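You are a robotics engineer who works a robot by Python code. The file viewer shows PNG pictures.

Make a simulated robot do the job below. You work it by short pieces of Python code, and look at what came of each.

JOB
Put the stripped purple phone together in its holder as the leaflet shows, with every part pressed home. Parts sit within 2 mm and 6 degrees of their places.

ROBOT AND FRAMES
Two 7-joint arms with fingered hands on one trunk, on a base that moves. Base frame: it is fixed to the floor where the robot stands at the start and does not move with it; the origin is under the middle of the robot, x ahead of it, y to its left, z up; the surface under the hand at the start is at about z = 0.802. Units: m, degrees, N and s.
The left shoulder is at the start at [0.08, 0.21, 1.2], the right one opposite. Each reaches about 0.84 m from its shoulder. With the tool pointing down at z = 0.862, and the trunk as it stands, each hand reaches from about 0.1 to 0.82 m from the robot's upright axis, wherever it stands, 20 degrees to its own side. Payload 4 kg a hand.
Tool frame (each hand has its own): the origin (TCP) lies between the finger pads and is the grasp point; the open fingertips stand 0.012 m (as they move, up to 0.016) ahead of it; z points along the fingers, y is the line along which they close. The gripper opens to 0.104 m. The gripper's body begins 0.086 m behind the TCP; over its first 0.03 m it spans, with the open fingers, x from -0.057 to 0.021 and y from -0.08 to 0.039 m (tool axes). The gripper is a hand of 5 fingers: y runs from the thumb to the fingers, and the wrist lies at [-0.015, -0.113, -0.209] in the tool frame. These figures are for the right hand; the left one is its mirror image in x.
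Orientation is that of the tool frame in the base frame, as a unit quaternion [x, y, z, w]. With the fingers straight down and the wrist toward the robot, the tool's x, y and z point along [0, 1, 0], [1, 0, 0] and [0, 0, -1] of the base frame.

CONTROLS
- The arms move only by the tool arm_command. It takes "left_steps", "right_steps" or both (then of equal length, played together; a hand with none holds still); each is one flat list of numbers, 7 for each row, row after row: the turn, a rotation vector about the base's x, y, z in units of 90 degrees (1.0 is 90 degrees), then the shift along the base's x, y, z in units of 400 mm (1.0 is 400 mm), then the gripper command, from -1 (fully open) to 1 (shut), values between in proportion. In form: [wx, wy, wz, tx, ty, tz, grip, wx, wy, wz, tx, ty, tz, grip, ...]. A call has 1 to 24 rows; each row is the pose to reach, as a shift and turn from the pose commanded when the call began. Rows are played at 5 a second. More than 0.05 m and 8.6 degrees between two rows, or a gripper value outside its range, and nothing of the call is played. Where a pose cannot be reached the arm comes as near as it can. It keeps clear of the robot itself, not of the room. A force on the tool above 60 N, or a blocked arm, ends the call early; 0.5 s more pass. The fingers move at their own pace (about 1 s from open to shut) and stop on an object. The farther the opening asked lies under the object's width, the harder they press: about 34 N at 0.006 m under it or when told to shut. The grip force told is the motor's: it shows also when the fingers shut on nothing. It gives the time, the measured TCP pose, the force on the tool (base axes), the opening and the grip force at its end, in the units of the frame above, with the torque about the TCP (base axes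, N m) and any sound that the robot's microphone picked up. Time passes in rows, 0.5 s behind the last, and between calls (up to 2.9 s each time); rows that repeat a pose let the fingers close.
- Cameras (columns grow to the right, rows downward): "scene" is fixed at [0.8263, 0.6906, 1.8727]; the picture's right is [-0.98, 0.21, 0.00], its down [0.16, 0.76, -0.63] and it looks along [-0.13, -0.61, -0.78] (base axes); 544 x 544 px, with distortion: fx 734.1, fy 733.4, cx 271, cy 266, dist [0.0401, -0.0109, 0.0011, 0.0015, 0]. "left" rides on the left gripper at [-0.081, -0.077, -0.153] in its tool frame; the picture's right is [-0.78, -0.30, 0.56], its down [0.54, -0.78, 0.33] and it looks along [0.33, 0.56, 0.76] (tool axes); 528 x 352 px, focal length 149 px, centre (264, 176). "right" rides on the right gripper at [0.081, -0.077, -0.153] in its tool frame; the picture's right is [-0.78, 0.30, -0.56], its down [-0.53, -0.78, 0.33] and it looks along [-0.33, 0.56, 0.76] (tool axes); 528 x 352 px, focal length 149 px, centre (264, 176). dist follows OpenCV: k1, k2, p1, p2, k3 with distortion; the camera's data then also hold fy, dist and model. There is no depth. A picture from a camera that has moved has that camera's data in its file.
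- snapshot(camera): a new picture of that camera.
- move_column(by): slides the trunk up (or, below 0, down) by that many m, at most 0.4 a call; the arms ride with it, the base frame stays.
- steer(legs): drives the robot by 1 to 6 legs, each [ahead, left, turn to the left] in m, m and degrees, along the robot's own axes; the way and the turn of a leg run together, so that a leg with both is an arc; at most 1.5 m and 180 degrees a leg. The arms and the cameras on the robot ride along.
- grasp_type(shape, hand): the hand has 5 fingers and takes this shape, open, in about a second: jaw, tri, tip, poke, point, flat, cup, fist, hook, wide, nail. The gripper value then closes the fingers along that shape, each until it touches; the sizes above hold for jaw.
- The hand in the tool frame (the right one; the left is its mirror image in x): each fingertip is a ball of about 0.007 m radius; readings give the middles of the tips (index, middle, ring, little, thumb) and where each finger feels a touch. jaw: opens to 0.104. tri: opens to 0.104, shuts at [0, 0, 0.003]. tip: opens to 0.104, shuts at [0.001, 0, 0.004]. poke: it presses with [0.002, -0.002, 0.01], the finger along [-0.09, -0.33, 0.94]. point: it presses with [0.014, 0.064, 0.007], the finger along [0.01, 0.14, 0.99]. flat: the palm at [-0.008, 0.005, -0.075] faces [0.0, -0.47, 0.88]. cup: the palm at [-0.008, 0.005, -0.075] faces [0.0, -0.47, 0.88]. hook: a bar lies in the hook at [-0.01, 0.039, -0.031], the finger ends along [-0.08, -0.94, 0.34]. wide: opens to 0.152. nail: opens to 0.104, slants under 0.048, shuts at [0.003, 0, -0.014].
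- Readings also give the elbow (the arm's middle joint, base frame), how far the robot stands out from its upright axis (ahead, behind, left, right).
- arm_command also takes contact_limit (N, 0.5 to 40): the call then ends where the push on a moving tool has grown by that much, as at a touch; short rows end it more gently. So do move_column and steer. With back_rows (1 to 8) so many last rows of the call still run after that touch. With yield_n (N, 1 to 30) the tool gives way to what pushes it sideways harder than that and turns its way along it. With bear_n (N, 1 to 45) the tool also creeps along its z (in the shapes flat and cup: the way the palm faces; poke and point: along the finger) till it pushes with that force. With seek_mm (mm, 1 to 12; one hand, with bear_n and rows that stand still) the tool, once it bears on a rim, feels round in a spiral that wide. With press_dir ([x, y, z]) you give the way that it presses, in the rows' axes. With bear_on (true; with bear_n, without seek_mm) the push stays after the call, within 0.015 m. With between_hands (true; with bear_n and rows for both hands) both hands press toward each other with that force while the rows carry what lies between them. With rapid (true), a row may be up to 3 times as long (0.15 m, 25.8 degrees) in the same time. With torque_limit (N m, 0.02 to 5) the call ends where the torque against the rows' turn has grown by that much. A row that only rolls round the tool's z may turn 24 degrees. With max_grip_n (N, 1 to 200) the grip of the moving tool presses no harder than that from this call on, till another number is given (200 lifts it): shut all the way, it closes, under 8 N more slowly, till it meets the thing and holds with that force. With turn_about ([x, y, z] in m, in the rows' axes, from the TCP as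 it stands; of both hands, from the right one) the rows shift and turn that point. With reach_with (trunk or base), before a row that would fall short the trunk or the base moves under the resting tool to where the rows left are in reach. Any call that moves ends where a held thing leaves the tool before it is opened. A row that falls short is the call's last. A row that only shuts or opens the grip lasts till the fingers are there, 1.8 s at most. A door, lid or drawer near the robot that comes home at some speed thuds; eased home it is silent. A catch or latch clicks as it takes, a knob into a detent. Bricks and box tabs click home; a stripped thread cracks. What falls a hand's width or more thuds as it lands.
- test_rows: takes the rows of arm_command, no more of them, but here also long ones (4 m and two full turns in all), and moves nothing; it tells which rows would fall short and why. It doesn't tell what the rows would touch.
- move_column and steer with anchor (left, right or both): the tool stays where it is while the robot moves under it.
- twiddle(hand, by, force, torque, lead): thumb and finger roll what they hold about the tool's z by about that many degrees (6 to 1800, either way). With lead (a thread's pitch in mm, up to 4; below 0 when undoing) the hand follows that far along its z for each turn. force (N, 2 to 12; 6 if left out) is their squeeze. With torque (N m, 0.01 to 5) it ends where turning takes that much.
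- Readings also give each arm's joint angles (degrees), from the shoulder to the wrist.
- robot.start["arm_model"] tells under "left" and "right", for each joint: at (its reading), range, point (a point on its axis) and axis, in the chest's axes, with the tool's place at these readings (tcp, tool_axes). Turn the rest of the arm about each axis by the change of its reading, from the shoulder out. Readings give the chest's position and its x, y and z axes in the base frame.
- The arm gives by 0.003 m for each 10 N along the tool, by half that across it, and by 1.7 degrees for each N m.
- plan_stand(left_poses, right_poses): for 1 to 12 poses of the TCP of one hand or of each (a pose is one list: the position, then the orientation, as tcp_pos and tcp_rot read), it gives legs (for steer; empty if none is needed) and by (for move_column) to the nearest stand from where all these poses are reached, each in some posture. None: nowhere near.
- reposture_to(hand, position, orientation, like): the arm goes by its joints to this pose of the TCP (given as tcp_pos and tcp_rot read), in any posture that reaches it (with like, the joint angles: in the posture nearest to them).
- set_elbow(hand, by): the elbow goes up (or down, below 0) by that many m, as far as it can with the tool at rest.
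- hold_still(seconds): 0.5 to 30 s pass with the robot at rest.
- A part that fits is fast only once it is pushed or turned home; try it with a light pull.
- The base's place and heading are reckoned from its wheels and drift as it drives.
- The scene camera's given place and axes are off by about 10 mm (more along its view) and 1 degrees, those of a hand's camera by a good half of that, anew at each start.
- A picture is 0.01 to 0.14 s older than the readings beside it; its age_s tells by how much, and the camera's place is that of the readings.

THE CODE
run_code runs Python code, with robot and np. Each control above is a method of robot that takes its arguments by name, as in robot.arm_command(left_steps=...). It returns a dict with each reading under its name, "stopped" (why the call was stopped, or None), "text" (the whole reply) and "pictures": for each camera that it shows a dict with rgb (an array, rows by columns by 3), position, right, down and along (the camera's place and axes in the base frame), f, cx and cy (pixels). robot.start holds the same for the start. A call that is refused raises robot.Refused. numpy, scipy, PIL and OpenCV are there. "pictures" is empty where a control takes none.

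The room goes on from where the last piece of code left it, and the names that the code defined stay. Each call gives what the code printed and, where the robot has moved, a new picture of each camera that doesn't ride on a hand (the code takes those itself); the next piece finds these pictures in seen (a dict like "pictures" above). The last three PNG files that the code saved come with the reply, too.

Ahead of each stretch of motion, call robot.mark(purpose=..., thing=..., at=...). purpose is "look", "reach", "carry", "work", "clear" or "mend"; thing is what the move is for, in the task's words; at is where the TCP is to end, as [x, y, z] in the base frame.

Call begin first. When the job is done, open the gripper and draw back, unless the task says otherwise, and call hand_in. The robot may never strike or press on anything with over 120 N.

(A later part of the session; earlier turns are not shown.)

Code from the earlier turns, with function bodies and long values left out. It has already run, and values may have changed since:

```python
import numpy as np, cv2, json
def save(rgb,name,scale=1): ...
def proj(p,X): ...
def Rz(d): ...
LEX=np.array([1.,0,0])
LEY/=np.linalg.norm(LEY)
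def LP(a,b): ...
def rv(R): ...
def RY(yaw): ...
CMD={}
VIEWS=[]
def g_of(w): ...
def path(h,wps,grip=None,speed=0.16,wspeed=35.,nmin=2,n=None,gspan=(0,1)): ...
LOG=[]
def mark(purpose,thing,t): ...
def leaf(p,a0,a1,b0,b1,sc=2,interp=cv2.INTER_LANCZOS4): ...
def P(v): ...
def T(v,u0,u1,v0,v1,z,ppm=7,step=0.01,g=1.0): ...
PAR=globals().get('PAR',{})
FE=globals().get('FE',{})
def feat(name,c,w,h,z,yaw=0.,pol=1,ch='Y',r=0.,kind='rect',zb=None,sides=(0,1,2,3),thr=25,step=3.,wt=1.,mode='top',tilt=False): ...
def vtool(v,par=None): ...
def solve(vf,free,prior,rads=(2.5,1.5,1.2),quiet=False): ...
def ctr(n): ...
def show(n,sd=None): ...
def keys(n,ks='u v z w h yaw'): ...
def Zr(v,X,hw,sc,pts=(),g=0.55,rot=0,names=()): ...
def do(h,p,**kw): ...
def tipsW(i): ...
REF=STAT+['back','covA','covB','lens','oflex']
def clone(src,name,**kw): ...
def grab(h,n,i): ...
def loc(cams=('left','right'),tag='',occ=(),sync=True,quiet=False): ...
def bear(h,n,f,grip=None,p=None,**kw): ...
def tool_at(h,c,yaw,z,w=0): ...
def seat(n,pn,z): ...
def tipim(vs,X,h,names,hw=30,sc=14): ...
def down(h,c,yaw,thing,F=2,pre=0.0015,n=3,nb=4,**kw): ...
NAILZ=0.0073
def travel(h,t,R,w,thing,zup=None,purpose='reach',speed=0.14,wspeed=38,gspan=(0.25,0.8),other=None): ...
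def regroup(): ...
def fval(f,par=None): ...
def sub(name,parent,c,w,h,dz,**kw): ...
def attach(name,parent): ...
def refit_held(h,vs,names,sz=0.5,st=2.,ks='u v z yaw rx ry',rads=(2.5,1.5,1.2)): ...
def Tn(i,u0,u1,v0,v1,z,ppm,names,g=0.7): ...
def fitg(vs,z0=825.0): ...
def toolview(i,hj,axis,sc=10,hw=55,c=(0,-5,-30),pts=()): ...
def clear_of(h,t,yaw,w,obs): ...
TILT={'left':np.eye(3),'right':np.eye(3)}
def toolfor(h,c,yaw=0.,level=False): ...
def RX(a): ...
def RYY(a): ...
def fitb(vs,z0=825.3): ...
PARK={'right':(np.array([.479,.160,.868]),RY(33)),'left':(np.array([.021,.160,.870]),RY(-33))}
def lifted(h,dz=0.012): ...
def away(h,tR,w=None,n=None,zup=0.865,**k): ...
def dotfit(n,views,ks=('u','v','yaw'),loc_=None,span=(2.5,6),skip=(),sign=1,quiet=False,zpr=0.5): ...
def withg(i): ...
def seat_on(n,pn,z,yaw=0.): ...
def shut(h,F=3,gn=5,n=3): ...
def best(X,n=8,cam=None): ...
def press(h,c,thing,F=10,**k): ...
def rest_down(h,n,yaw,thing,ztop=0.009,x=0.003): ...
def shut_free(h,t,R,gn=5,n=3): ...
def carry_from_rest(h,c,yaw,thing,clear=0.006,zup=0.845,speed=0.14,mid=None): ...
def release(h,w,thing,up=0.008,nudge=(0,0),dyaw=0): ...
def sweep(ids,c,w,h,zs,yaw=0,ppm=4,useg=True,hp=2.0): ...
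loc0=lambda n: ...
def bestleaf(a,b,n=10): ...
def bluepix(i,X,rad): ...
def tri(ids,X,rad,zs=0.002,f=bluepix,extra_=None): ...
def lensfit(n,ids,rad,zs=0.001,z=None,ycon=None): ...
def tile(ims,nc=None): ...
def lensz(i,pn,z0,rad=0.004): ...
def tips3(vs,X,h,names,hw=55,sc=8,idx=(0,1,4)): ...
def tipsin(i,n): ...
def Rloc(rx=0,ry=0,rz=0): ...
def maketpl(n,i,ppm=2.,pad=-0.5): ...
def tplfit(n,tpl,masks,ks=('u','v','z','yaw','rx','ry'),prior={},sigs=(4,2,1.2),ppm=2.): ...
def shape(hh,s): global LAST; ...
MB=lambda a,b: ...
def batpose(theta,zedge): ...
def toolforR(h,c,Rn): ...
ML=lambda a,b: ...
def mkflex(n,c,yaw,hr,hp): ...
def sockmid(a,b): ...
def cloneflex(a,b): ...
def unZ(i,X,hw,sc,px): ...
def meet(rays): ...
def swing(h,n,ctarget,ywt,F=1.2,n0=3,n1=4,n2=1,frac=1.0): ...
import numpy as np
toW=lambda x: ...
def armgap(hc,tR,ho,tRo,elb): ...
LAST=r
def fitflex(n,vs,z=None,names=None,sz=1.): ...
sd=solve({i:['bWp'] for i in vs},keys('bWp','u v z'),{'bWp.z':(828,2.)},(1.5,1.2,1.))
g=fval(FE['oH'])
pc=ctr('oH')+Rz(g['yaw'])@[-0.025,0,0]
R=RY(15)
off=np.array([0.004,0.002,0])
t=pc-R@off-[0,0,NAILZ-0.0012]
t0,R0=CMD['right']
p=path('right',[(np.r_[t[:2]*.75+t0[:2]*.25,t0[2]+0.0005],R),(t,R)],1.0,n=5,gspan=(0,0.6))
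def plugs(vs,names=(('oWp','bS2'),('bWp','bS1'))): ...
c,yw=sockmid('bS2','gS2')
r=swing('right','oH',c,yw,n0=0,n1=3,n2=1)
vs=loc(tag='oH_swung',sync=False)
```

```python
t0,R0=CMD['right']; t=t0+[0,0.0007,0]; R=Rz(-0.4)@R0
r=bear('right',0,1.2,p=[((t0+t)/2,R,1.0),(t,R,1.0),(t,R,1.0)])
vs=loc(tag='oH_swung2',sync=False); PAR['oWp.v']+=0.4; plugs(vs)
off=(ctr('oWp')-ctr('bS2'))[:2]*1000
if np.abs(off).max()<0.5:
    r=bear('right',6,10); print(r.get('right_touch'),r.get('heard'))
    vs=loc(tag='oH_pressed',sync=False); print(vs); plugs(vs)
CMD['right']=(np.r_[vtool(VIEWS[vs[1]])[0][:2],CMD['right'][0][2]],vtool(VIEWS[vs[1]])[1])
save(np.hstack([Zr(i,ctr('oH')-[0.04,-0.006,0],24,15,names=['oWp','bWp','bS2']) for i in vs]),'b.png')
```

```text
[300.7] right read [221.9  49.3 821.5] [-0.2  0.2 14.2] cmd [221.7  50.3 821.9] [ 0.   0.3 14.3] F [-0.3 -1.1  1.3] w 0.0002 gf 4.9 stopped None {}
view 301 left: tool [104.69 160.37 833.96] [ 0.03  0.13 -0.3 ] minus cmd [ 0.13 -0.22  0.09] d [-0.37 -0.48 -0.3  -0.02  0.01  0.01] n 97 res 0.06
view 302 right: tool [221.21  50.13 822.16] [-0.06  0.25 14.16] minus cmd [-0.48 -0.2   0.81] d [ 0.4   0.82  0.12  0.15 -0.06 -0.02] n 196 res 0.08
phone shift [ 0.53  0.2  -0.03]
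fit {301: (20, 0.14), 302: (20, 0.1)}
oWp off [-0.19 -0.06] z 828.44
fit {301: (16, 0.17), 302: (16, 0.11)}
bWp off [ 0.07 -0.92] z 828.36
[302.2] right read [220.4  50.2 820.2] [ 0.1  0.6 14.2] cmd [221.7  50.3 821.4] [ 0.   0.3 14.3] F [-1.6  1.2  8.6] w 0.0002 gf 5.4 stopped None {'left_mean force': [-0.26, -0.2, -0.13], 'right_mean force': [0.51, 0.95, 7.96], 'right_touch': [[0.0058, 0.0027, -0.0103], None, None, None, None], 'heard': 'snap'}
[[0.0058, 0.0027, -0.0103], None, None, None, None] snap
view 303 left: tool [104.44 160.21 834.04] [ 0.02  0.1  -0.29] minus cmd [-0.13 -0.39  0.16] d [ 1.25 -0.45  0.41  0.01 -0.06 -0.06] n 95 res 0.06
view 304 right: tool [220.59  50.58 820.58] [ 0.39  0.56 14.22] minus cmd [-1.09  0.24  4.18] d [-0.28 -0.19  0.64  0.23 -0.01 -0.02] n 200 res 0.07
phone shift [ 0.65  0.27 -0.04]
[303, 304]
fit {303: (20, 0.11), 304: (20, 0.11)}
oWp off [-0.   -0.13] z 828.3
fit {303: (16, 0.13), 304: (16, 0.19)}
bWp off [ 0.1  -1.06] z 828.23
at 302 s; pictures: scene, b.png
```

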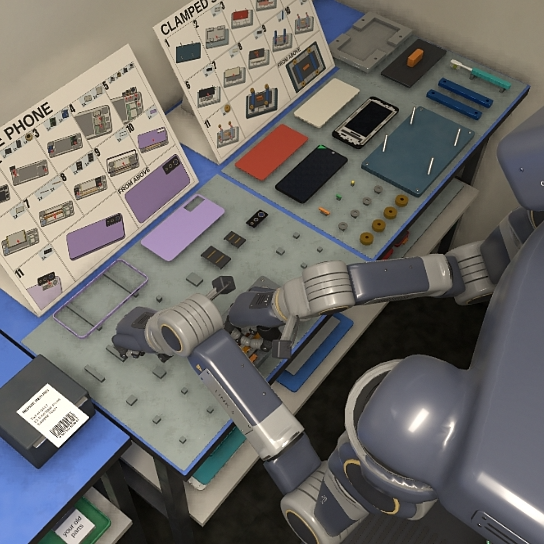

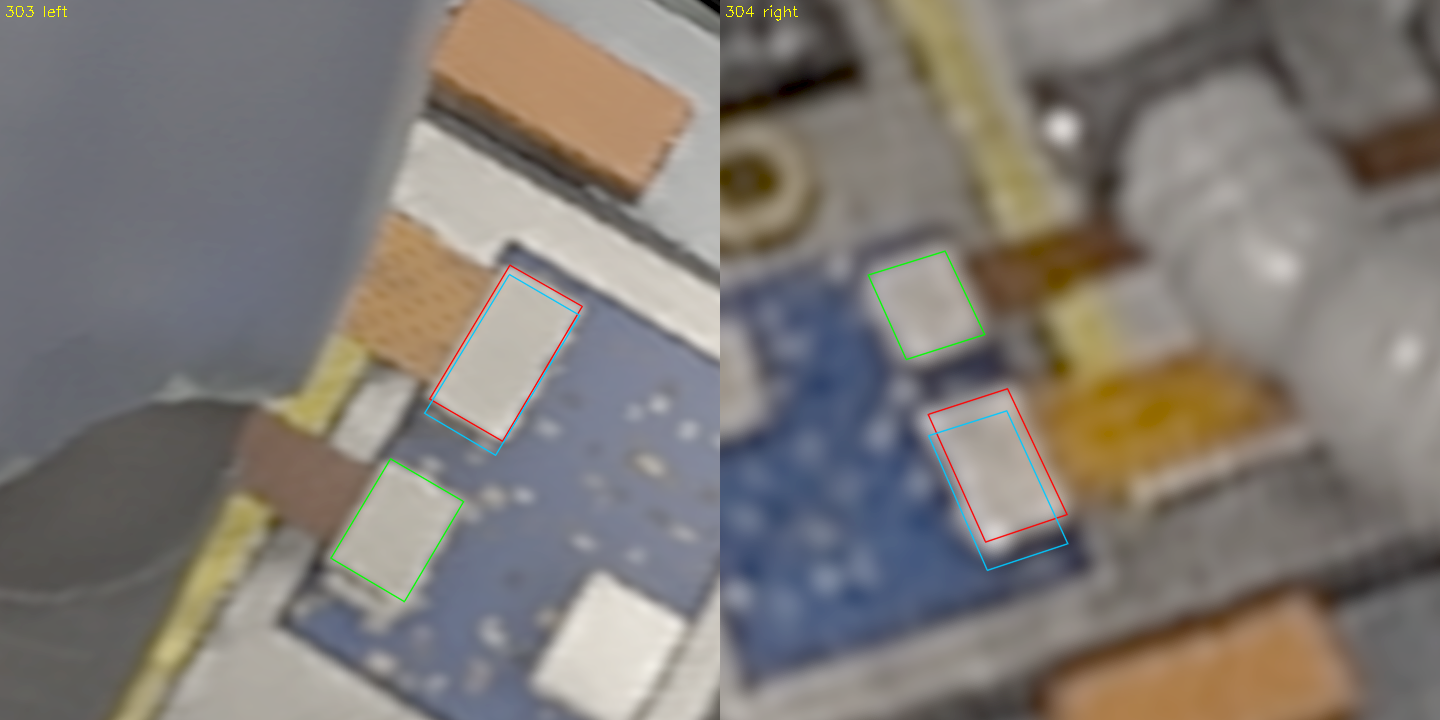

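```python
gp=fval(FE['Pbat']); c,yw=sockmid('bS2','gS2')
seat_on('oH','Pbat',828.25); PAR['oH.v']+=c[1]*1000-gp['v']; show('oH'); PAR['bH.z']=828.25
def leafbest(a,b,n=12):
    X=np.asarray(LP(a,b)); sc=[]
    for v in VIEWS:
        if 'pose' not in v: continue
        p=v['pose']; q=proj(p,X)[0]; H_,W_=(544,544) if v['cam']=='scene' else (352,528)
        if 12<q[0]<W_-12 and 12<q[1]<H_-12 and (X-p['position'])@p['along']>0:
            J=np.stack([proj(p,X+0.001*np.asarray(k))[0]-q for k in (LEX,LEY)],1); s=np.linalg.svd(J)[1]; sc.append((round(float(np.sqrt(s[0]*s[1])),2),round(float(s[1]),2),v['id']))
    return sorted(sc)[::-1][:n]
for nm,(a,b) in {'8':(820,660),'9':(1140,660),'10':(1460,660),'11':(180,1000)}.items(): print(nm,leafbest(a,b))
```

```text
oH u=243.09 v=50.01 w=91.00 h=9.00 z=828.25 yaw=0.13 t=0.00
8 [(1.8, 1.28, 6), (0.89, 0.73, 17), (0.89, 0.73, 15), (0.86, 0.71, 13), (0.8, 0.66, 10), (0.79, 0.61, 143), (0.79, 0.61, 141), (0.78, 0.66, 19), (0.74, 0.58, 139), (0.72, 0.57, 145), (0.72, 0.52, 86), (0.72, 0.52, 84)]
9 [(0.9, 0.64, 235), (0.81, 0.56, 96), (0.8, 0.56, 98), (0.78, 0.66, 7), (0.78, 0.55, 104), (0.78, 0.55, 100), (0.77, 0.54, 149), (0.77, 0.54, 92), (0.76, 0.54, 153), (0.75, 0.54, 102), (0.75, 0.53, 151), (0.75, 0.53, 147)]
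10 [(1.09, 0.92, 112), (1.08, 0.92, 110), (0.97, 0.85, 107), (0.96, 0.84, 114), (0.69, 0.5, 211), (0.69, 0.5, 209), (0.67, 0.49, 215), (0.67, 0.49, 213), (0.66, 0.49, 207), (0.62, 0.51, 200), (0.62, 0.51, 198), (0.62, 0.45, 98)]
11 [(1.0, 0.76, 86), (1.0, 0.76, 84), (0.92, 0.72, 82), (0.88, 0.68, 145), (0.86, 0.69, 88), (0.78, 0.64, 58), (0.77, 0.64, 56), (0.75, 0.61, 173), (0.74, 0.61, 171), (0.72, 0.6, 54), (0.71, 0.6, 60), (0.7, 0.55, 72)]
at 302 s; pictures: none, as the robot has not moved
```

```python
def stack(ids,a0,a1,b0,b1,sc):
    ims=[leaf(P(VIEWS[i]),a0,a1,b0,b1,sc).astype(np.float32) for i in ids]; ref=ims[0]; out=[ref]; gr=cv2.GaussianBlur(ref.mean(2),(0,0),sc*2)
    for im in ims[1:]:
        if (im.sum(2)==0).mean()>0.01: continue
        W=np.eye(2,3,dtype=np.float32)
        try:
            cc,W=cv2.findTransformECC(gr,cv2.GaussianBlur(im.mean(2),(0,0),sc*2),W,cv2.MOTION_AFFINE,(3,100,1e-6))
        except Exception as e: continue
        if cc<0.93: continue
        w=cv2.warpAffine(im,W,ref.shape[1::-1],flags=cv2.INTER_CUBIC+cv2.WARP_INVERSE_MAP,borderMode=cv2.BORDER_REPLICATE); out.append(w*(ref.mean((0,1))/w.mean((0,1))))
    print(len(out)); m=np.mean(out,0); m=m+1.2*(m-cv2.GaussianBlur(m,(0,0),sc*3.5)); return np.clip(m*200/np.percentile(m,80),0,255).astype(np.uint8)
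save(np.vstack([leaf(P(VIEWS[6]),660,980,540,780,3),stack([17,15,13,10,19,143,141,139,145],660,980,540,780,3)]),'a.png')
save(np.vstack([stack([7,96,98,104,100,149,92,153,102,151,235],980,1300,540,780,3),stack([112,110,107,114],1300,1620,540,780,3)]),'b.png')
```

```text
1
1
1
at 302 s; pictures: a.png, b.png
```

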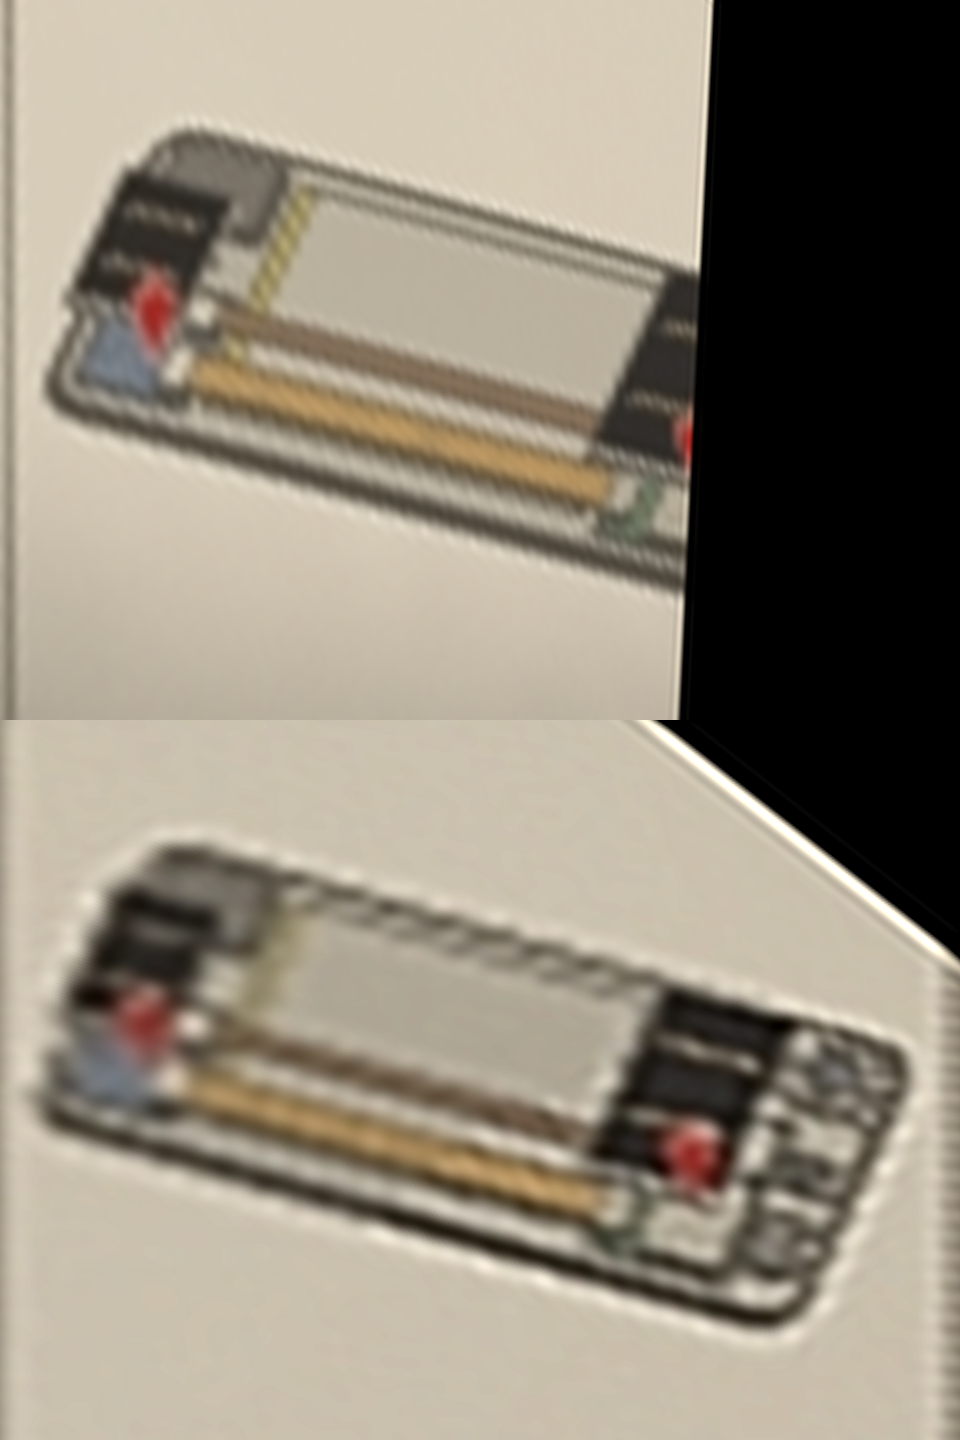

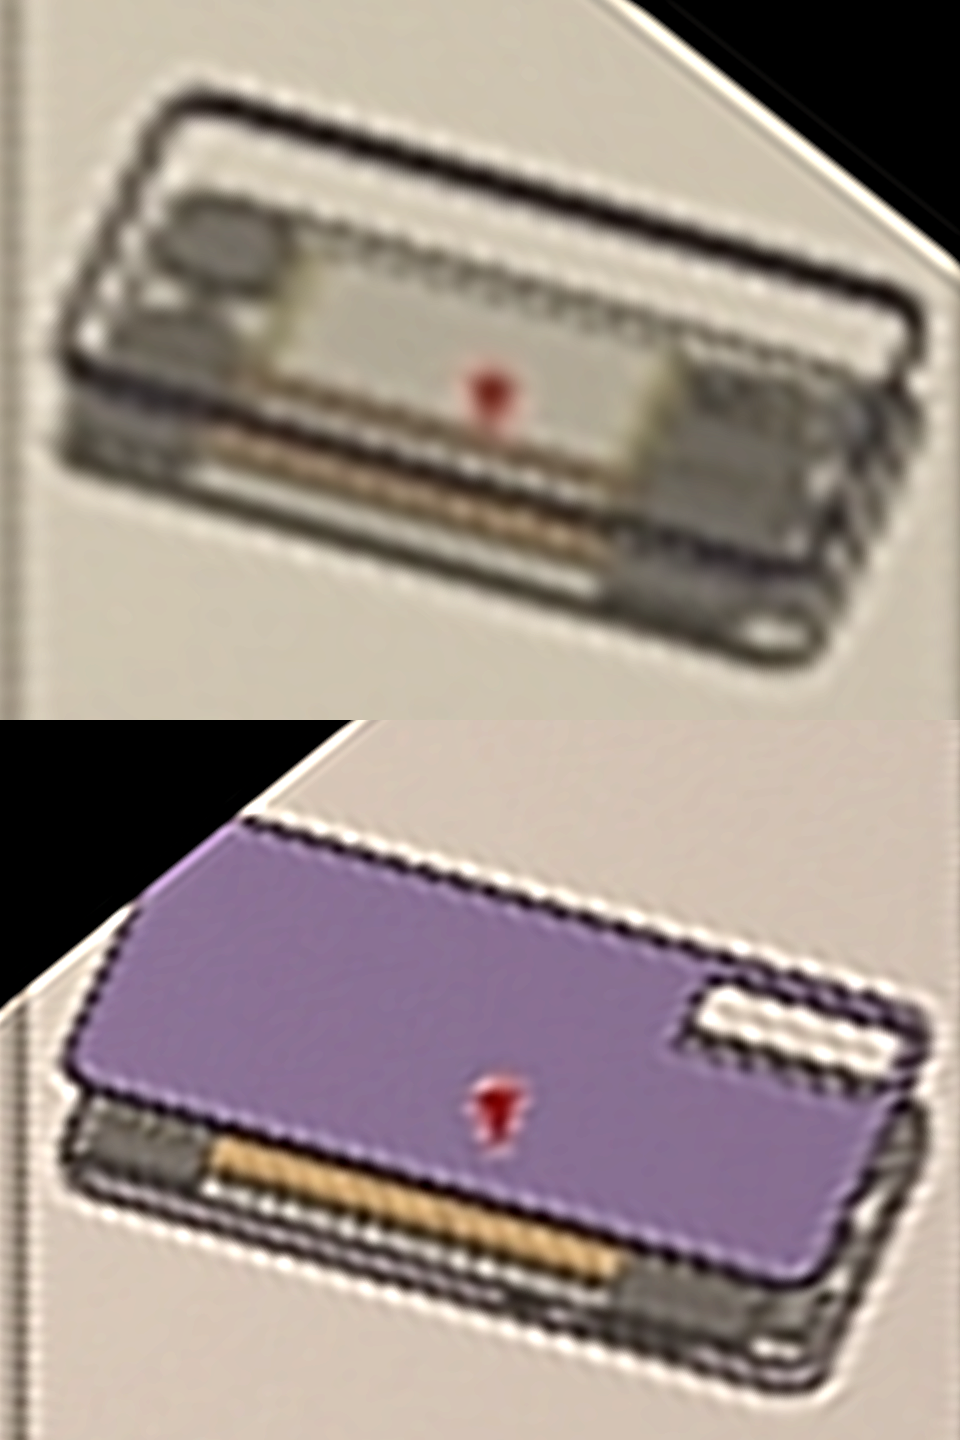

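```python
for n in ('blueH','greenH','covA','covB','Pout'): show(n)
print([n for n in FE if n.startswith('P')])
for n in [n for n in FE if n.startswith('P')]: show(n)
print(best(ctr('covA'),12),best(ctr('covB'),12))
```

```text
blueH u=186.69 v=57.35 w=24.00 h=31.00 z=824.15 yaw=0.13 t=1.00
greenH u=302.68 v=63.11 w=30.40 h=44.30 z=824.15 yaw=0.14 t=1.00
covA u=333.62 v=223.86 w=30.16 h=49.14 z=813.62 yaw=0.17 t=0.00
covB u=388.55 v=224.01 w=24.00 h=35.02 z=813.67 yaw=0.20 t=0.00
Pout u=251.55 v=73.96 w=160.83 h=72.59 z=824.10 yaw=0.13 t=0.00
['Pspk', 'Pblue', 'Pbat', 'PcS', 'PcM', 'PcL', 'Pmain', 'Pfront', 'Pear', 'Pmot', 'Pout']
Pspk u=186.51 v=96.37 w=24.69 h=19.63 z=824.10 yaw=0.13 t=0.00
Pblue u=186.69 v=57.35 w=24.77 h=31.65 z=824.10 yaw=0.13 t=0.00
Pbat u=243.10 v=73.95 w=82.70 h=58.63 z=824.10 yaw=0.13 t=0.00
PcS u=292.02 v=97.08 w=10.42 h=10.65 z=824.10 yaw=0.13 t=0.00
PcM u=304.68 v=97.11 w=12.43 h=12.63 z=824.10 yaw=0.13 t=0.00
PcL u=321.13 v=97.15 w=16.59 h=16.65 z=824.10 yaw=0.13 t=0.00
Pmain u=302.68 v=63.11 w=30.55 h=44.63 z=824.10 yaw=0.13 t=0.00
Pfront u=324.50 v=73.17 w=9.59 h=9.68 z=824.10 yaw=0.13 t=0.00
Pear u=324.51 v=54.15 w=9.58 h=16.62 z=824.10 yaw=0.13 t=0.00
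Pmot u=186.63 v=79.84 w=10.52 h=10.52 z=824.10 yaw=0.13 t=0.00
Pout u=251.55 v=73.96 w=160.83 h=72.59 z=824.10 yaw=0.13 t=0.00
[(2.25, 110), (2.24, 112), (1.86, 107), (1.85, 114), (1.27, 15), (1.26, 17), (1.19, 13), (1.09, 19), (1.01, 10), (0.97, 303), (0.97, 301), (0.97, 299)] [(1.68, 112), (1.68, 110), (1.67, 15), (1.66, 17), (1.56, 13), (1.45, 114), (1.45, 107), (1.37, 19), (1.27, 10), (1.17, 301), (1.17, 299), (1.17, 297)]
at 302 s; pictures: none, as the robot has not moved
```

```python
save(np.vstack([np.hstack([Zr(i,ctr('covA')-[0,0,0.002],32,7) for i in (110,15,303)]),np.hstack([Zr(i,ctr('covB')-[0,0,0.002],32,7) for i in (112,15,299)])]),'a.png')
save(np.hstack([T(VIEWS[110],0.31,0.41,0.19,0.26,0.8136,7,g=0.6),T(VIEWS[15],0.31,0.41,0.19,0.26,0.8136,7,g=0.6)]),'b.png')
```

```text
at 302 s; pictures: a.png, b.png
```

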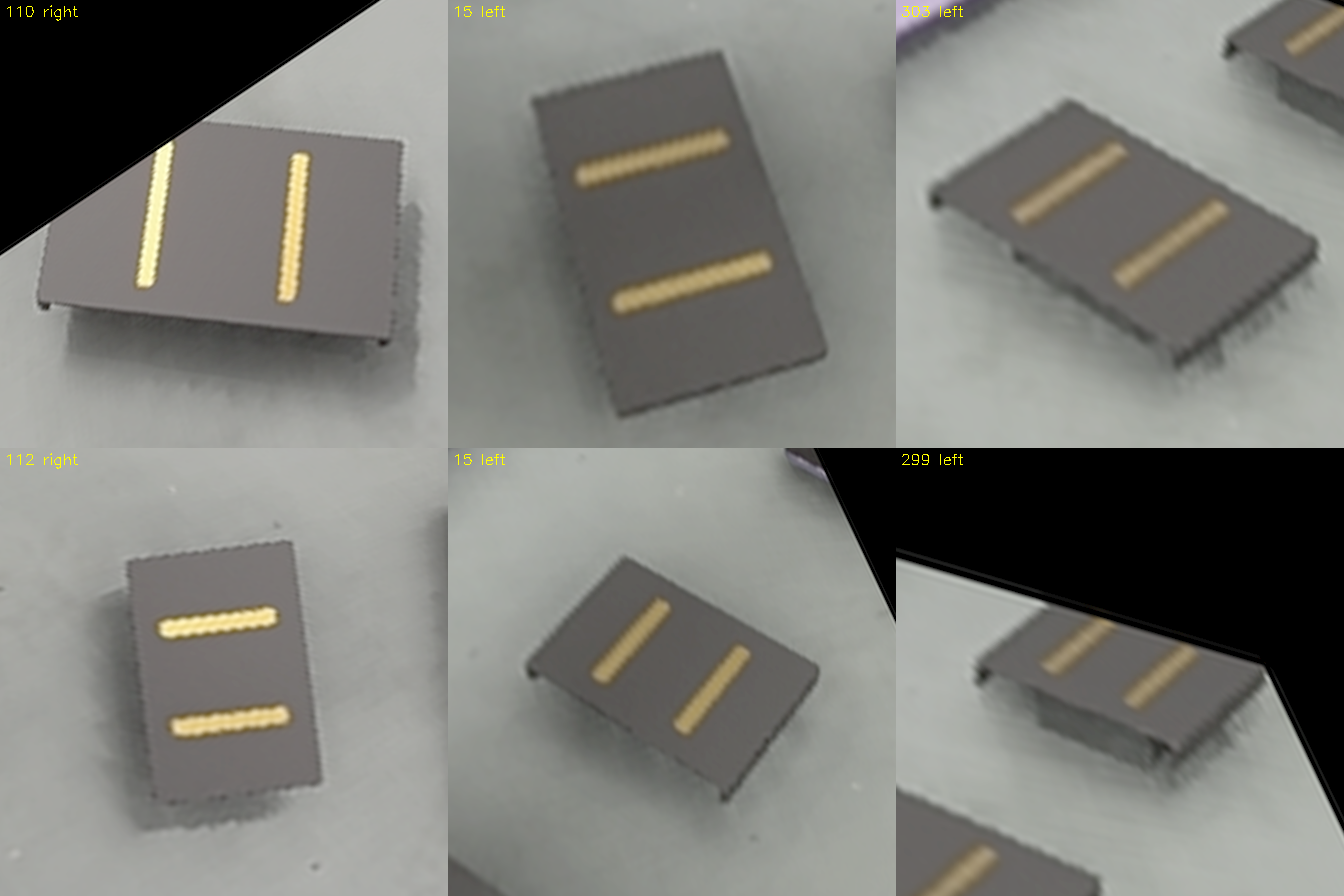

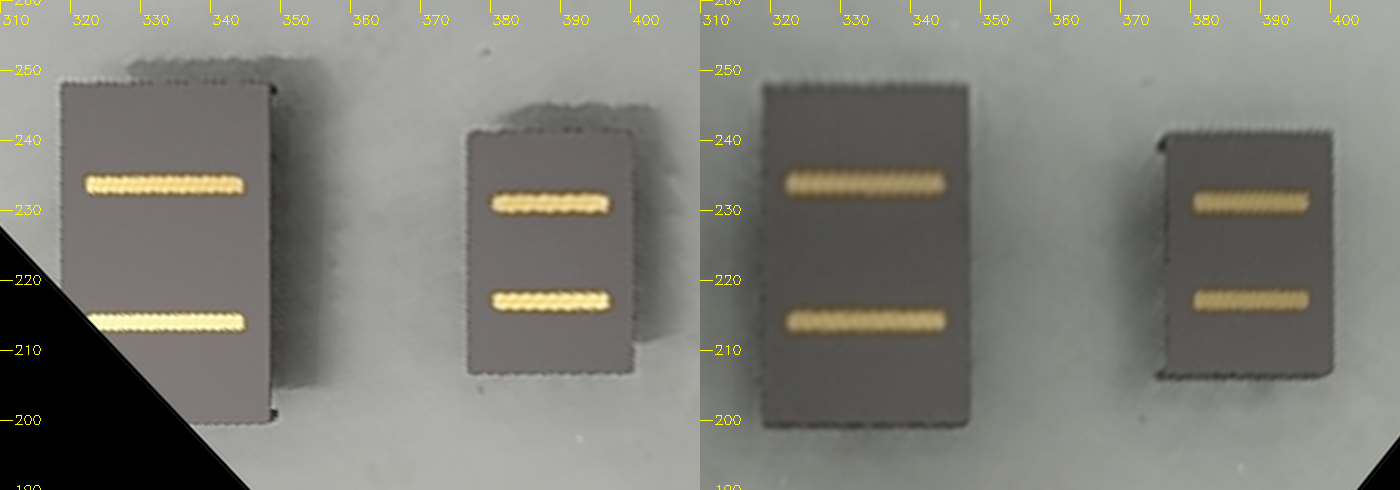

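```python
D={}
for r in LOG:
    for h in ('left','right'):
        f=r.get(h+'_fingertips')
        if f is None: continue
        if f[1][2]<-0.035 and r[h+'_gripper_width']>0.02:
            D[(h,round(r[h+'_gripper_width']*1000))]=(f[0],f[4],round(r.get(h+'_grip_force',r.get(h+'_gripper_force',0)) or 0,1),r.get(h+'_touch') is not None)
for k in sorted(D): print(k,(np.array(D[k][0])*1000).round(1),(np.array(D[k][1])*1000).round(1),D[k][2:])
```

```text
('left', 21) [ -2.8  18.4 -14. ] [ -2.3 -17.3 -15. ] (0, False)
('left', 22) [ -3.1  17.6 -14. ] [ -1.9 -18.8 -14.4] (0, False)
('left', 23) [ -3.3  17.8 -14.2] [ -3.  -19.3 -14.5] (0, False)
('left', 25) [ -1.7  18.7 -13.7] [ -2.  -19.4 -15. ] (0, True)
('left', 26) [ -1.8  19.7 -14.4] [ -1.7 -19.6 -14.3] (0, False)
('left', 27) [ -3.2  21.1 -13.5] [ -1.3 -22.4 -14.9] (0, False)
('left', 28) [ -2.6  20.3 -14. ] [ -1.3 -22.4 -14.9] (0, True)
('left', 30) [ -2.   22.4 -14. ] [ -1.5 -23.5 -14.7] (0, True)
('left', 32) [ -1.5  24.1 -13.4] [ -1.8 -24.  -15.2] (0, False)
('left', 34) [ -2.3  24.7 -14.2] [ -1.9 -24.5 -15.4] (0.1, True)
('left', 35) [ -0.8  24.6 -14. ] [ -1.5 -27.  -15.4] (0, False)
('left', 40) [ -1.4  26.5 -14. ] [ -1.4 -26.7 -14.7] (0, False)
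('left', 41) [ -1.4  26.5 -14. ] [ -1.4 -28.  -15.3] (0, True)
('left', 99) [-1.3 57.9  3.4] [  0.8 -54.7   3.5] (0, False)
('right', 20) [  2.7  17.9 -13.8] [  3.3 -18.3 -15.2] (0, False)
('right', 21) [  2.9  16.8 -12.8] [  2.8 -18.7 -14.6] (0, False)
('right', 24) [  2.6  19.2 -12.4] [  2.3 -22.3 -14.1] (5.1, True)
('right', 25) [  3.1  19.4 -13.3] [  2.3 -22.3 -14.1] (4.8, True)
('right', 26) [  2.8  18.9 -14. ] [  1.9 -22.5 -15.2] (4.9, True)
('right', 37) [  1.4  25.5 -12.8] [  0.4 -27.4 -15.5] (0.1, False)
('right', 41) [  0.2  27.7 -13.6] [  0.7 -27.5 -15.1] (0.1, True)
('right', 42) [  2.   28.1 -13.4] [  0.7 -27.5 -15.1] (0, False)
('right', 91) [-0.5 57.6  2.2] [  0.4 -58.6   1.6] (0.1, False)
at 302 s; pictures: none, as the robot has not moved
```

```python
print(PARK['left'][0],rv(PARK['left'][1]))
t,R=tool_at('right',ctr('covB'),0.2,0.8137-0.0095+0.012)
pl=path('left',[PARK['left']],n=12)
r=travel('right',t,R,0.040,'small cover',zup=0.850,other=pl)
REF.remove('covB')
vs=loc(tag='covB_over'); print(vs, r['right_fingertips'][0],r['right_fingertips'][4])
save(np.hstack([Zr(vs[1],ctr('covB'),40,8,names=['covB']),Zr(vs[0],ctr('Pbat'),80,4,names=['oHw','oHs','bHw','bHs'])]),'a.png')
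```

```text
[0.021 0.16  0.87 ] [  0.   0. -33.]
[305.2] left read [ 21.5 160.8 869.9] [  0.    0.  -32.9] cmd [ 21. 160. 870.] [ -0.  -0. -33.] F [ 0.1  0.1 -0.3] w 0.0003 gf 5.1 stopped None {}
[305.2] right read [393.  223.9 815.1] [-0.6 -0.   0. ] cmd [390.7 224.8 816.2] [-0.  -0.   0.2] F [ 0.4 -0.   0.5] w 0.0381 gf 0.0 stopped None {}
view 305 left: tool [ 20.63 160.57 869.79] [  0.05  -0.13 -32.94] minus cmd [-0.37  0.57 -0.21] d [-0.82 -0.3  -0.12 -0.01 -0.07  0.03] n 239 res 0.07
view 306 right: tool [392.5  223.32 814.76] [-0.7  -0.01 -0.  ] minus cmd [ 1.75 -1.5  -1.44] d [ 0.04 -0.44 -0.23 -0.08  0.04 -0.06] n 106 res 0.1
phone shift [ 0.2   0.36 -0.07]
[305, 306] [0.0018, 0.0275, -0.0121] [0.0009, -0.0276, -0.0131]
at 305 s; pictures: scene, a.png
```

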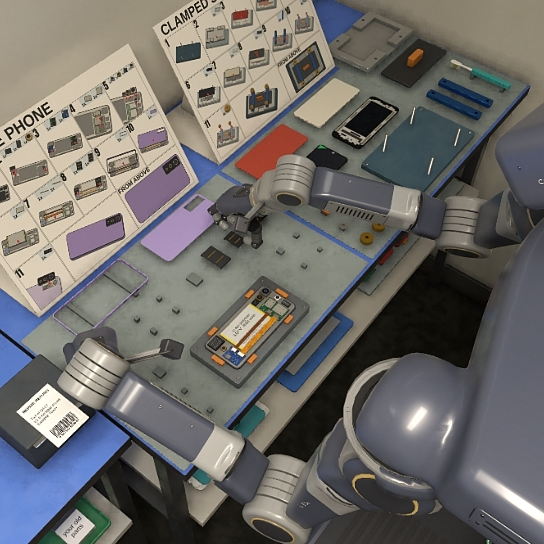

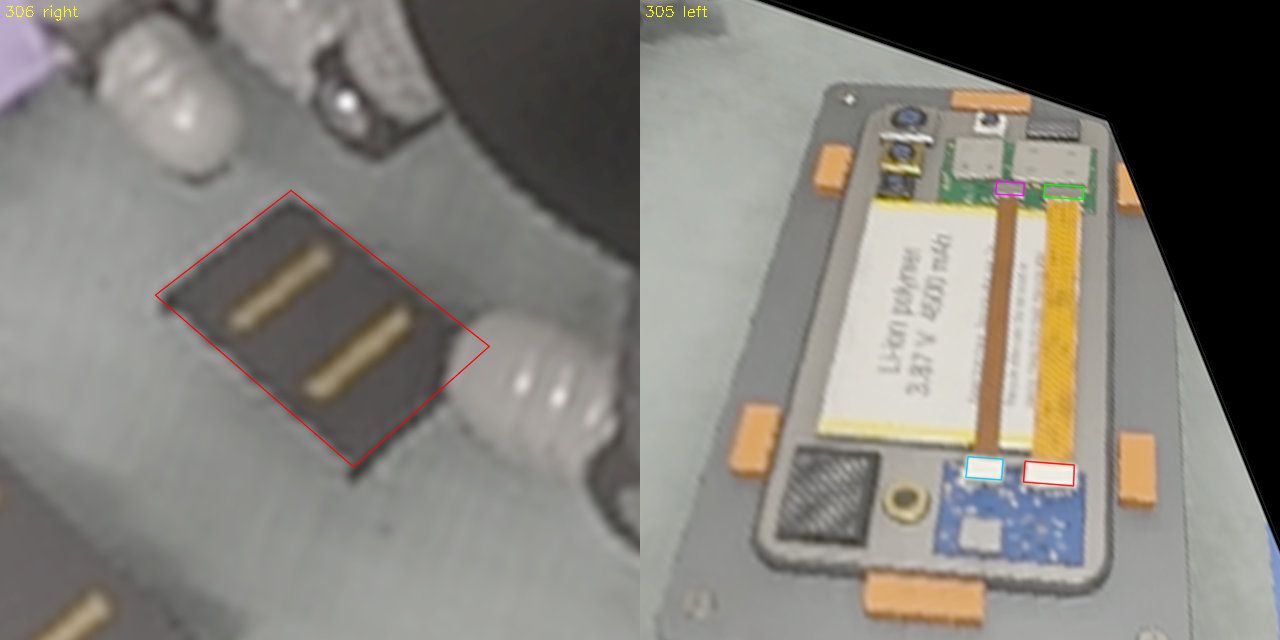

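```python
print(REF); print(FE['covB'])
REF.append('covB')
def stripes(n,dy,w):
    for s,y in (('a',dy),('b',-dy)): sub(n+s,n,(0,y),w,2.4,0.0,pol=1,ch='Y',thr=20,step=2)
stripes('covB',7.0,16.6); stripes('covA',9.8,22.3)
for n,vv_ in (('covB',[112,110,15,17,114,107,13]),('covA',[110,112,15,17,114,107,13])):
    for s in 'ab':
        sd=solve({i:[n+s] for i in vv_},keys(n+s,'u v w h z'),{},(1.5,1.2,1.)); print(n+s,[round(PAR[n+s+'.'+k],2) for k in 'uvwhz'])
REF+= ['covAa','covAb','covBa','covBb']
vs=loc(cams=('right',),tag='covB_over2')
save(Zr(vs[0],ctr('covB'),40,8,names=['covB','covBa','covBb']),'a.png')
```

```text
['Pspk', 'Pblue', 'Pbat', 'PcS', 'PcM', 'PcL', 'Pmain', 'Pfront', 'Pear', 'Pmot', 'Pout', 'c1', 'c2', 'c3', 'c4', 'c5', 'c6', 'hold', 'mat', 'back', 'covA', 'lens']
{'name': 'covB', 'pol': -1, 'ch': 'Y', 'r': 0.0, 'kind': 'rect', 'sides': (0, 1, 2, 3), 'thr': 15, 'step': 3.0, 'wt': 0.7, 'mode': 'back', 'k': {'u': 'covB.u', 'v': 'covB.v', 'w': 'covB.w', 'h': 'covB.h', 'z': 'covB.z', 'yaw': 'covB.yaw', 't': 'covB.t', 'rx': 'covB.rx', 'ry': 'covB.ry'}}
fit {112: (18, 0.08), 110: (18, 0.07), 15: (18, 0.07), 17: (18, 0.15), 114: (18, 0.06), 107: (18, 0.09), 13: (18, 0.03)}
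covBa [np.float64(0.0), np.float64(7.02), np.float64(15.97), np.float64(2.03), np.float64(0.25)]
fit {112: (18, 0.1), 110: (18, 0.09), 15: (18, 0.09), 17: (18, 0.03), 114: (18, 0.04), 107: (18, 0.07), 13: (18, 0.04)}
covBb [np.float64(0.01), np.float64(-6.97), np.float64(16.0), np.float64(2.03), np.float64(0.2)]
fit {110: (24, 0.05), 112: (24, 0.07), 15: (24, 0.04), 17: (24, 0.09), 114: (24, 0.06), 107: (24, 0.09), 13: (24, 0.05)}
covAa [np.float64(-0.01), np.float64(9.81), np.float64(21.97), np.float64(2.03), np.float64(0.36)]
fit {110: (21, 0.06), 112: (21, 0.06), 15: (24, 0.1), 17: (24, 0.11), 114: (24, 0.08), 107: (24, 0.07), 13: (24, 0.07)}
covAb [np.float64(0.0), np.float64(-9.78), np.float64(22.02), np.float64(2.04), np.float64(0.32)]
view 307 right: tool [392.51 223.39 814.85] [-0.71  0.01  0.03] minus cmd [0.02 0.07 0.09] d [ 0.05 -0.37 -0.14 -0.09  0.05 -0.03] n 209 res 0.06
phone shift [ 0.47  0.35 -0.06]
at 305 s; pictures: a.png
```

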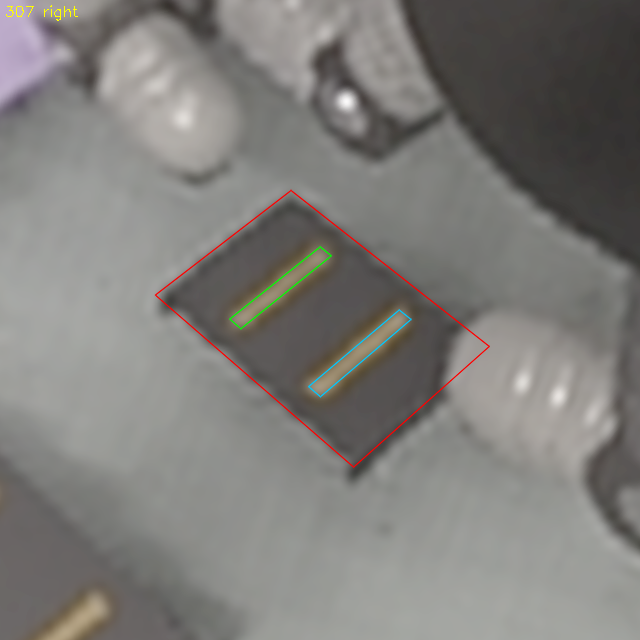

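```python
vs,t,R=rest_down('right','covB',0.2,'small cover',ztop=0.0098,x=0.002)
print(tipsW(vs[1])[[0,4]]*1000)
for n in ('covB','covBa','covBb'): REF.remove(n)
r=shut_free('right',t,R); print(r.get('right_touch'))
def clonesub(a,b,sufs):
    clone(a,b)
    for s in sufs:
        clone(a+s,b+s)
        for k,v in FE[a+s]['k'].items():
            if not k.startswith('p_'): PAR[b+s+'.'+k]=PAR[v]
        attach(b+s,b)
clonesub('covB','cBH','ab')
vs=loc(tag='covB_shut',sync=False); i=vs[1]; print(vs)
sd=solve({i:['cBH','cBHa','cBHb']},keys('cBH','u v yaw'),{},(2.5,1.5,1.2)); show('cBH',sd); grab('right','cBH',i)
save(Zr(i,ctr('cBH'),40,8,names=['cBH','cBHa','cBHb']),'a.png')
```

```text
[306.4] right read [389.  225.5 804.3] [-0.  -0.1  0. ] cmd [390.5 224.8 803.9] [-0.  -0.   0.2] F [-0.3  0.1  0.5] w 0.0381 gf 0.0 stopped None {}
view 308 left: tool [ 20.79 160.53 869.51] [  0.    -0.17 -32.92] minus cmd [ 0.15 -0.03 -0.28] d [-0.86 -0.25 -0.28 -0.02 -0.04 -0.03] n 333 res 0.1
view 309 right: tool [389.83 225.72 804.05] [-0.19 -0.16  0.  ] minus cmd [-0.72  0.9   0.17] d [ 0.52  0.2   0.23 -0.08 -0.01 -0.09] n 205 res 0.07
phone shift [ 0.14  0.36 -0.06]
part in tool frame [ 1.3 -1.7 -9.6] miss [-0.72  0.9   0.17]
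[[387.99442995 253.25946751 816.05116164]
 [388.89241732 198.16303596 817.23304551]]
[307.4] right read [390.1 223.7 804.7] [0.3 0.1 0.5] cmd [390.5 224.8 803.9] [0.  0.  0.2] F [ 0.4 -0.1  0.6] w 0.0303 gf 5.4 stopped None {'left_mean force': [-0.21, 0.02, -0.02], 'right_mean force': [0.04, 0.02, 0.62], 'right_touch': [[-0.0018, 0.0171, -0.0088], None, None, None, [0.0, -0.0175, -0.0077]]}
[0.0022, 0.0218, -0.0141] [0.0016, -0.0245, -0.015]
[[-0.0018, 0.0171, -0.0088], None, None, None, [0.0, -0.0175, -0.0077]]
view 310 left: tool [ 20.81 160.57 869.53] [ 1.000e-02 -1.800e-01 -3.293e+01] minus cmd [0.03 0.04 0.02] d [-0.84 -0.22 -0.31 -0.02 -0.05 -0.03] n 284 res 0.08
view 311 right: tool [390.06 224.59 804.32] [0.21 0.15 0.49] minus cmd [-0.48 -0.23  0.45] d [ 0.43  0.21  0.2  -0.05 -0.01 -0.04] n 167 res 0.09
phone shift [ 0.22  0.35 -0.11]
[310, 311]
fit {311: (12, 0.11)}
cBH u=388.79±0.25 v=223.48±0.36 w=24.00 h=35.02 z=813.67 yaw=0.59±1.37 t=0.00
in hand [ 1.31 -1.07 -9.35] yaw 0.1
at 307 s; pictures: scene, a.png
```

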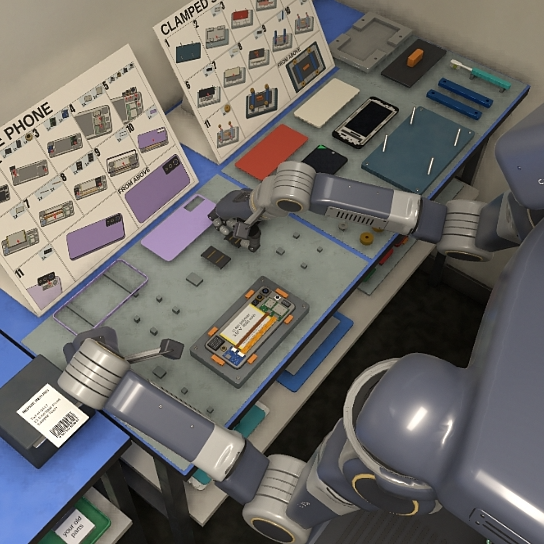

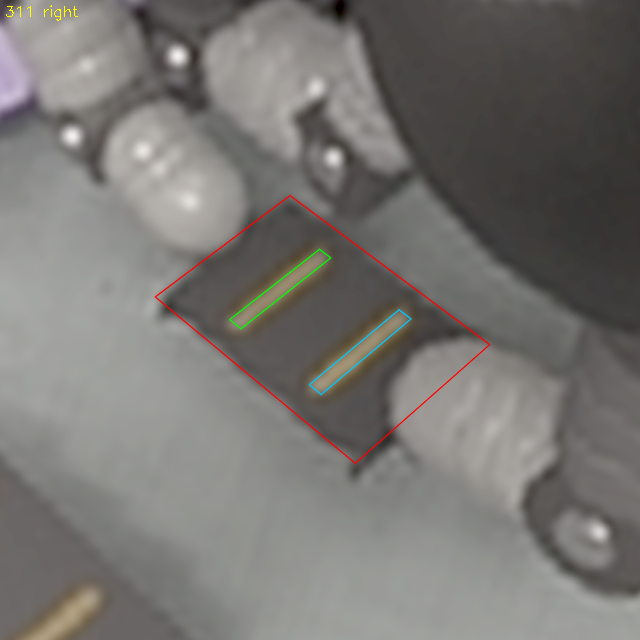

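```python
def fitcov(n,vs,ks='u v z yaw rx ry',z=None,sz=1.,st=2.,rads=(2.5,1.5,1.2),quiet=False):
    sv={i:(VIEWS[i]['hands'],VIEWS[i]['occ']) for i in vs}
    for i in vs: VIEWS[i]['hands']={}; VIEWS[i]['occ']=[]
    g=fval(FE[n]); pr={n+'.z':(z or g['z'],sz),n+'.rx':(0,st),n+'.ry':(0,st)}; kk=keys(n,ks); pr={k:v for k,v in pr.items() if k in kk}
    try: sd=solve({i:[n+'a',n+'b'] for i in vs},kk,pr,rads); show(n,sd)
    finally:
        for i in vs: VIEWS[i]['hands'],VIEWS[i]['occ']=sv[i]
fitcov('cBH',[311],'u v yaw'); grab('right','cBH',311)
c=ctr('Pblue').copy(); c[2]=0.8306; yw=fval(FE['Pblue'])['yaw']
vs=carry_from_rest('right',c,yw,'small cover',clear=0.005,zup=0.842,speed=0.13); print(vs,LAST.get('right_touch'))
fitcov('cBH',vs); grab('right','cBH',vs[1]); show('Pblue')
save(np.hstack([Zr(i,ctr('cBH'),36,10,names=['cBH','cBHa','cBHb','Pblue']) for i in vs]),'a.png')
```

```text
fit {311: (36, 0.05)}
cBH u=388.51±0.19 v=223.44±0.09 w=24.00 h=35.02 z=813.67 yaw=1.16±0.98 t=0.00
in hand [ 1.59 -1.1  -9.35] yaw 0.67
[310.8] right read [188.1  58.  825.5] [ 0.4 -0.  -0.5] cmd [187.8  58.6 826.3] [ 0.   0.  -0.6] F [ 0.1 -0.2  0.3] w 0.0289 gf 5.2 stopped None {'right_touch': [[-0.0017, 0.0177, -0.0062], None, None, None, [-0.002, -0.0177, -0.0065]]}
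view 312 left: tool [ 20.73 160.66 869.87] [  0.05  -0.15 -32.92] minus cmd [-0.06  0.13  0.35] d [-0.7  -0.36 -0.07  0.02 -0.01 -0.02] n 187 res 0.09
view 313 right: tool [187.29  58.38 825.55] [ 0.43 -0.08 -0.47] minus cmd [-0.55 -0.23 -0.7 ] d [-0.43 -0.   -0.07  0.1  -0.07 -0.08] n 186 res 0.06
phone shift [ 0.04  0.25 -0.13]
cBH u=185.68 v=57.22 w=24.00 h=35.02 z=834.89 yaw=0.20 t=0.00 rx=0.22 ry=-0.24
[312, 313] [[-0.0017, 0.0177, -0.0062], None, None, None, [-0.002, -0.0177, -0.0065]]
fit {312: (36, 0.09), 313: (35, 0.05)}
cBH u=185.79±0.16 v=57.47±0.05 w=24.00 h=35.02 z=833.86±0.19 yaw=-0.16±0.50 t=0.00 rx=-1.34±0.90 ry=-3.10±0.88
in hand [ 1.48 -0.86 -8.32] yaw 0.31
Pblue u=186.05 v=57.45 w=24.77 h=31.65 z=824.10 yaw=0.03 t=0.00
at 311 s; pictures: scene, a.png
```

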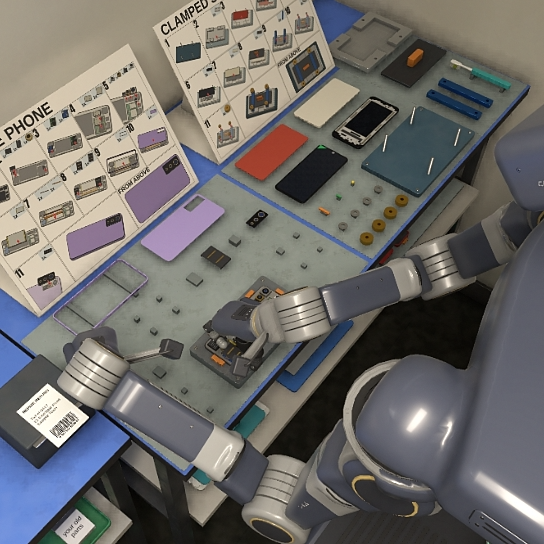

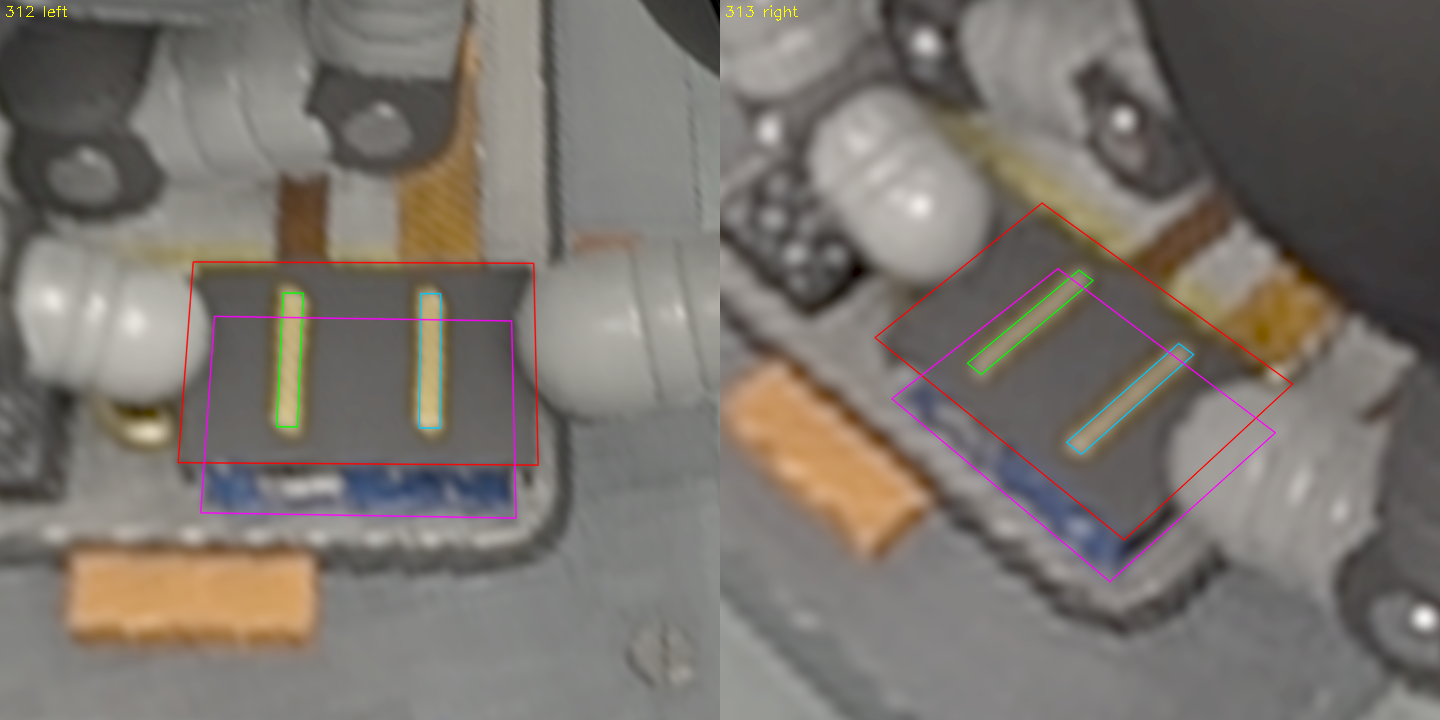

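```python
c=ctr('Pblue').copy(); c[2]=0.8298; yw=fval(FE['Pblue'])['yaw']
vs=down('right',c,yw,'small cover',F=1.5,pre=0.001,n=2,nb=4); print(vs,LAST.get('heard'))
fitcov('cBH',vs); grab('right','cBH',vs[1]); show('Pblue')
save(np.hstack([Zr(i,ctr('cBH'),36,10,names=['cBH','cBHa','cBHb','Pblue']) for i in vs]),'a.png')
```

```text
[312.2] right read [188.   57.7 820.5] [-0.2 -0.3 -0.6] cmd [187.5  58.3 822.5] [ 0.  -0.  -0.3] F [0.4 0.2 2. ] w 0.0289 gf 5.9 stopped None {'left_mean force': [0.11, -0.13, -0.32], 'right_mean force': [-0.45, 0.3, 0.89], 'right_touch': [[-0.0008, 0.0178, -0.0083], None, None, None, [-0.0011, -0.0173, -0.0072]]}
[0.0021, 0.0224, -0.013] [0.0016, -0.0245, -0.015]
view 314 left: tool [ 20.73 160.59 869.95] [  0.05  -0.14 -32.91] minus cmd [-0.   -0.07  0.08] d [-0.67 -0.33 -0.04  0.02 -0.01 -0.01] n 182 res 0.09
view 315 right: tool [188.21  58.87 821.05] [-0.05 -0.44 -0.48] minus cmd [0.67 0.57 1.05] d [ 0.46  0.52  0.8   0.15 -0.14  0.04] n 190 res 0.09
phone shift [ 0.07  0.26 -0.13]
cBH u=186.66 v=58.03 w=24.00 h=35.02 z=829.36 yaw=-0.11 t=0.00 rx=-1.83 ry=-3.46
to go [-0.61 -0.58  0.44]
[314, 315] None
fit {314: (36, 0.08), 315: (36, 0.05)}
cBH u=186.56±0.16 v=57.94±0.05 w=24.00 h=35.02 z=829.44±0.20 yaw=-0.37±0.51 t=0.00 rx=-1.38±0.90 ry=-0.89±0.86
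in hand [ 1.57 -0.95 -8.4 ] yaw 0.11
Pblue u=186.08 v=57.45 w=24.77 h=31.65 z=824.10 yaw=0.03 t=0.00
at 312 s; pictures: scene, a.png
```

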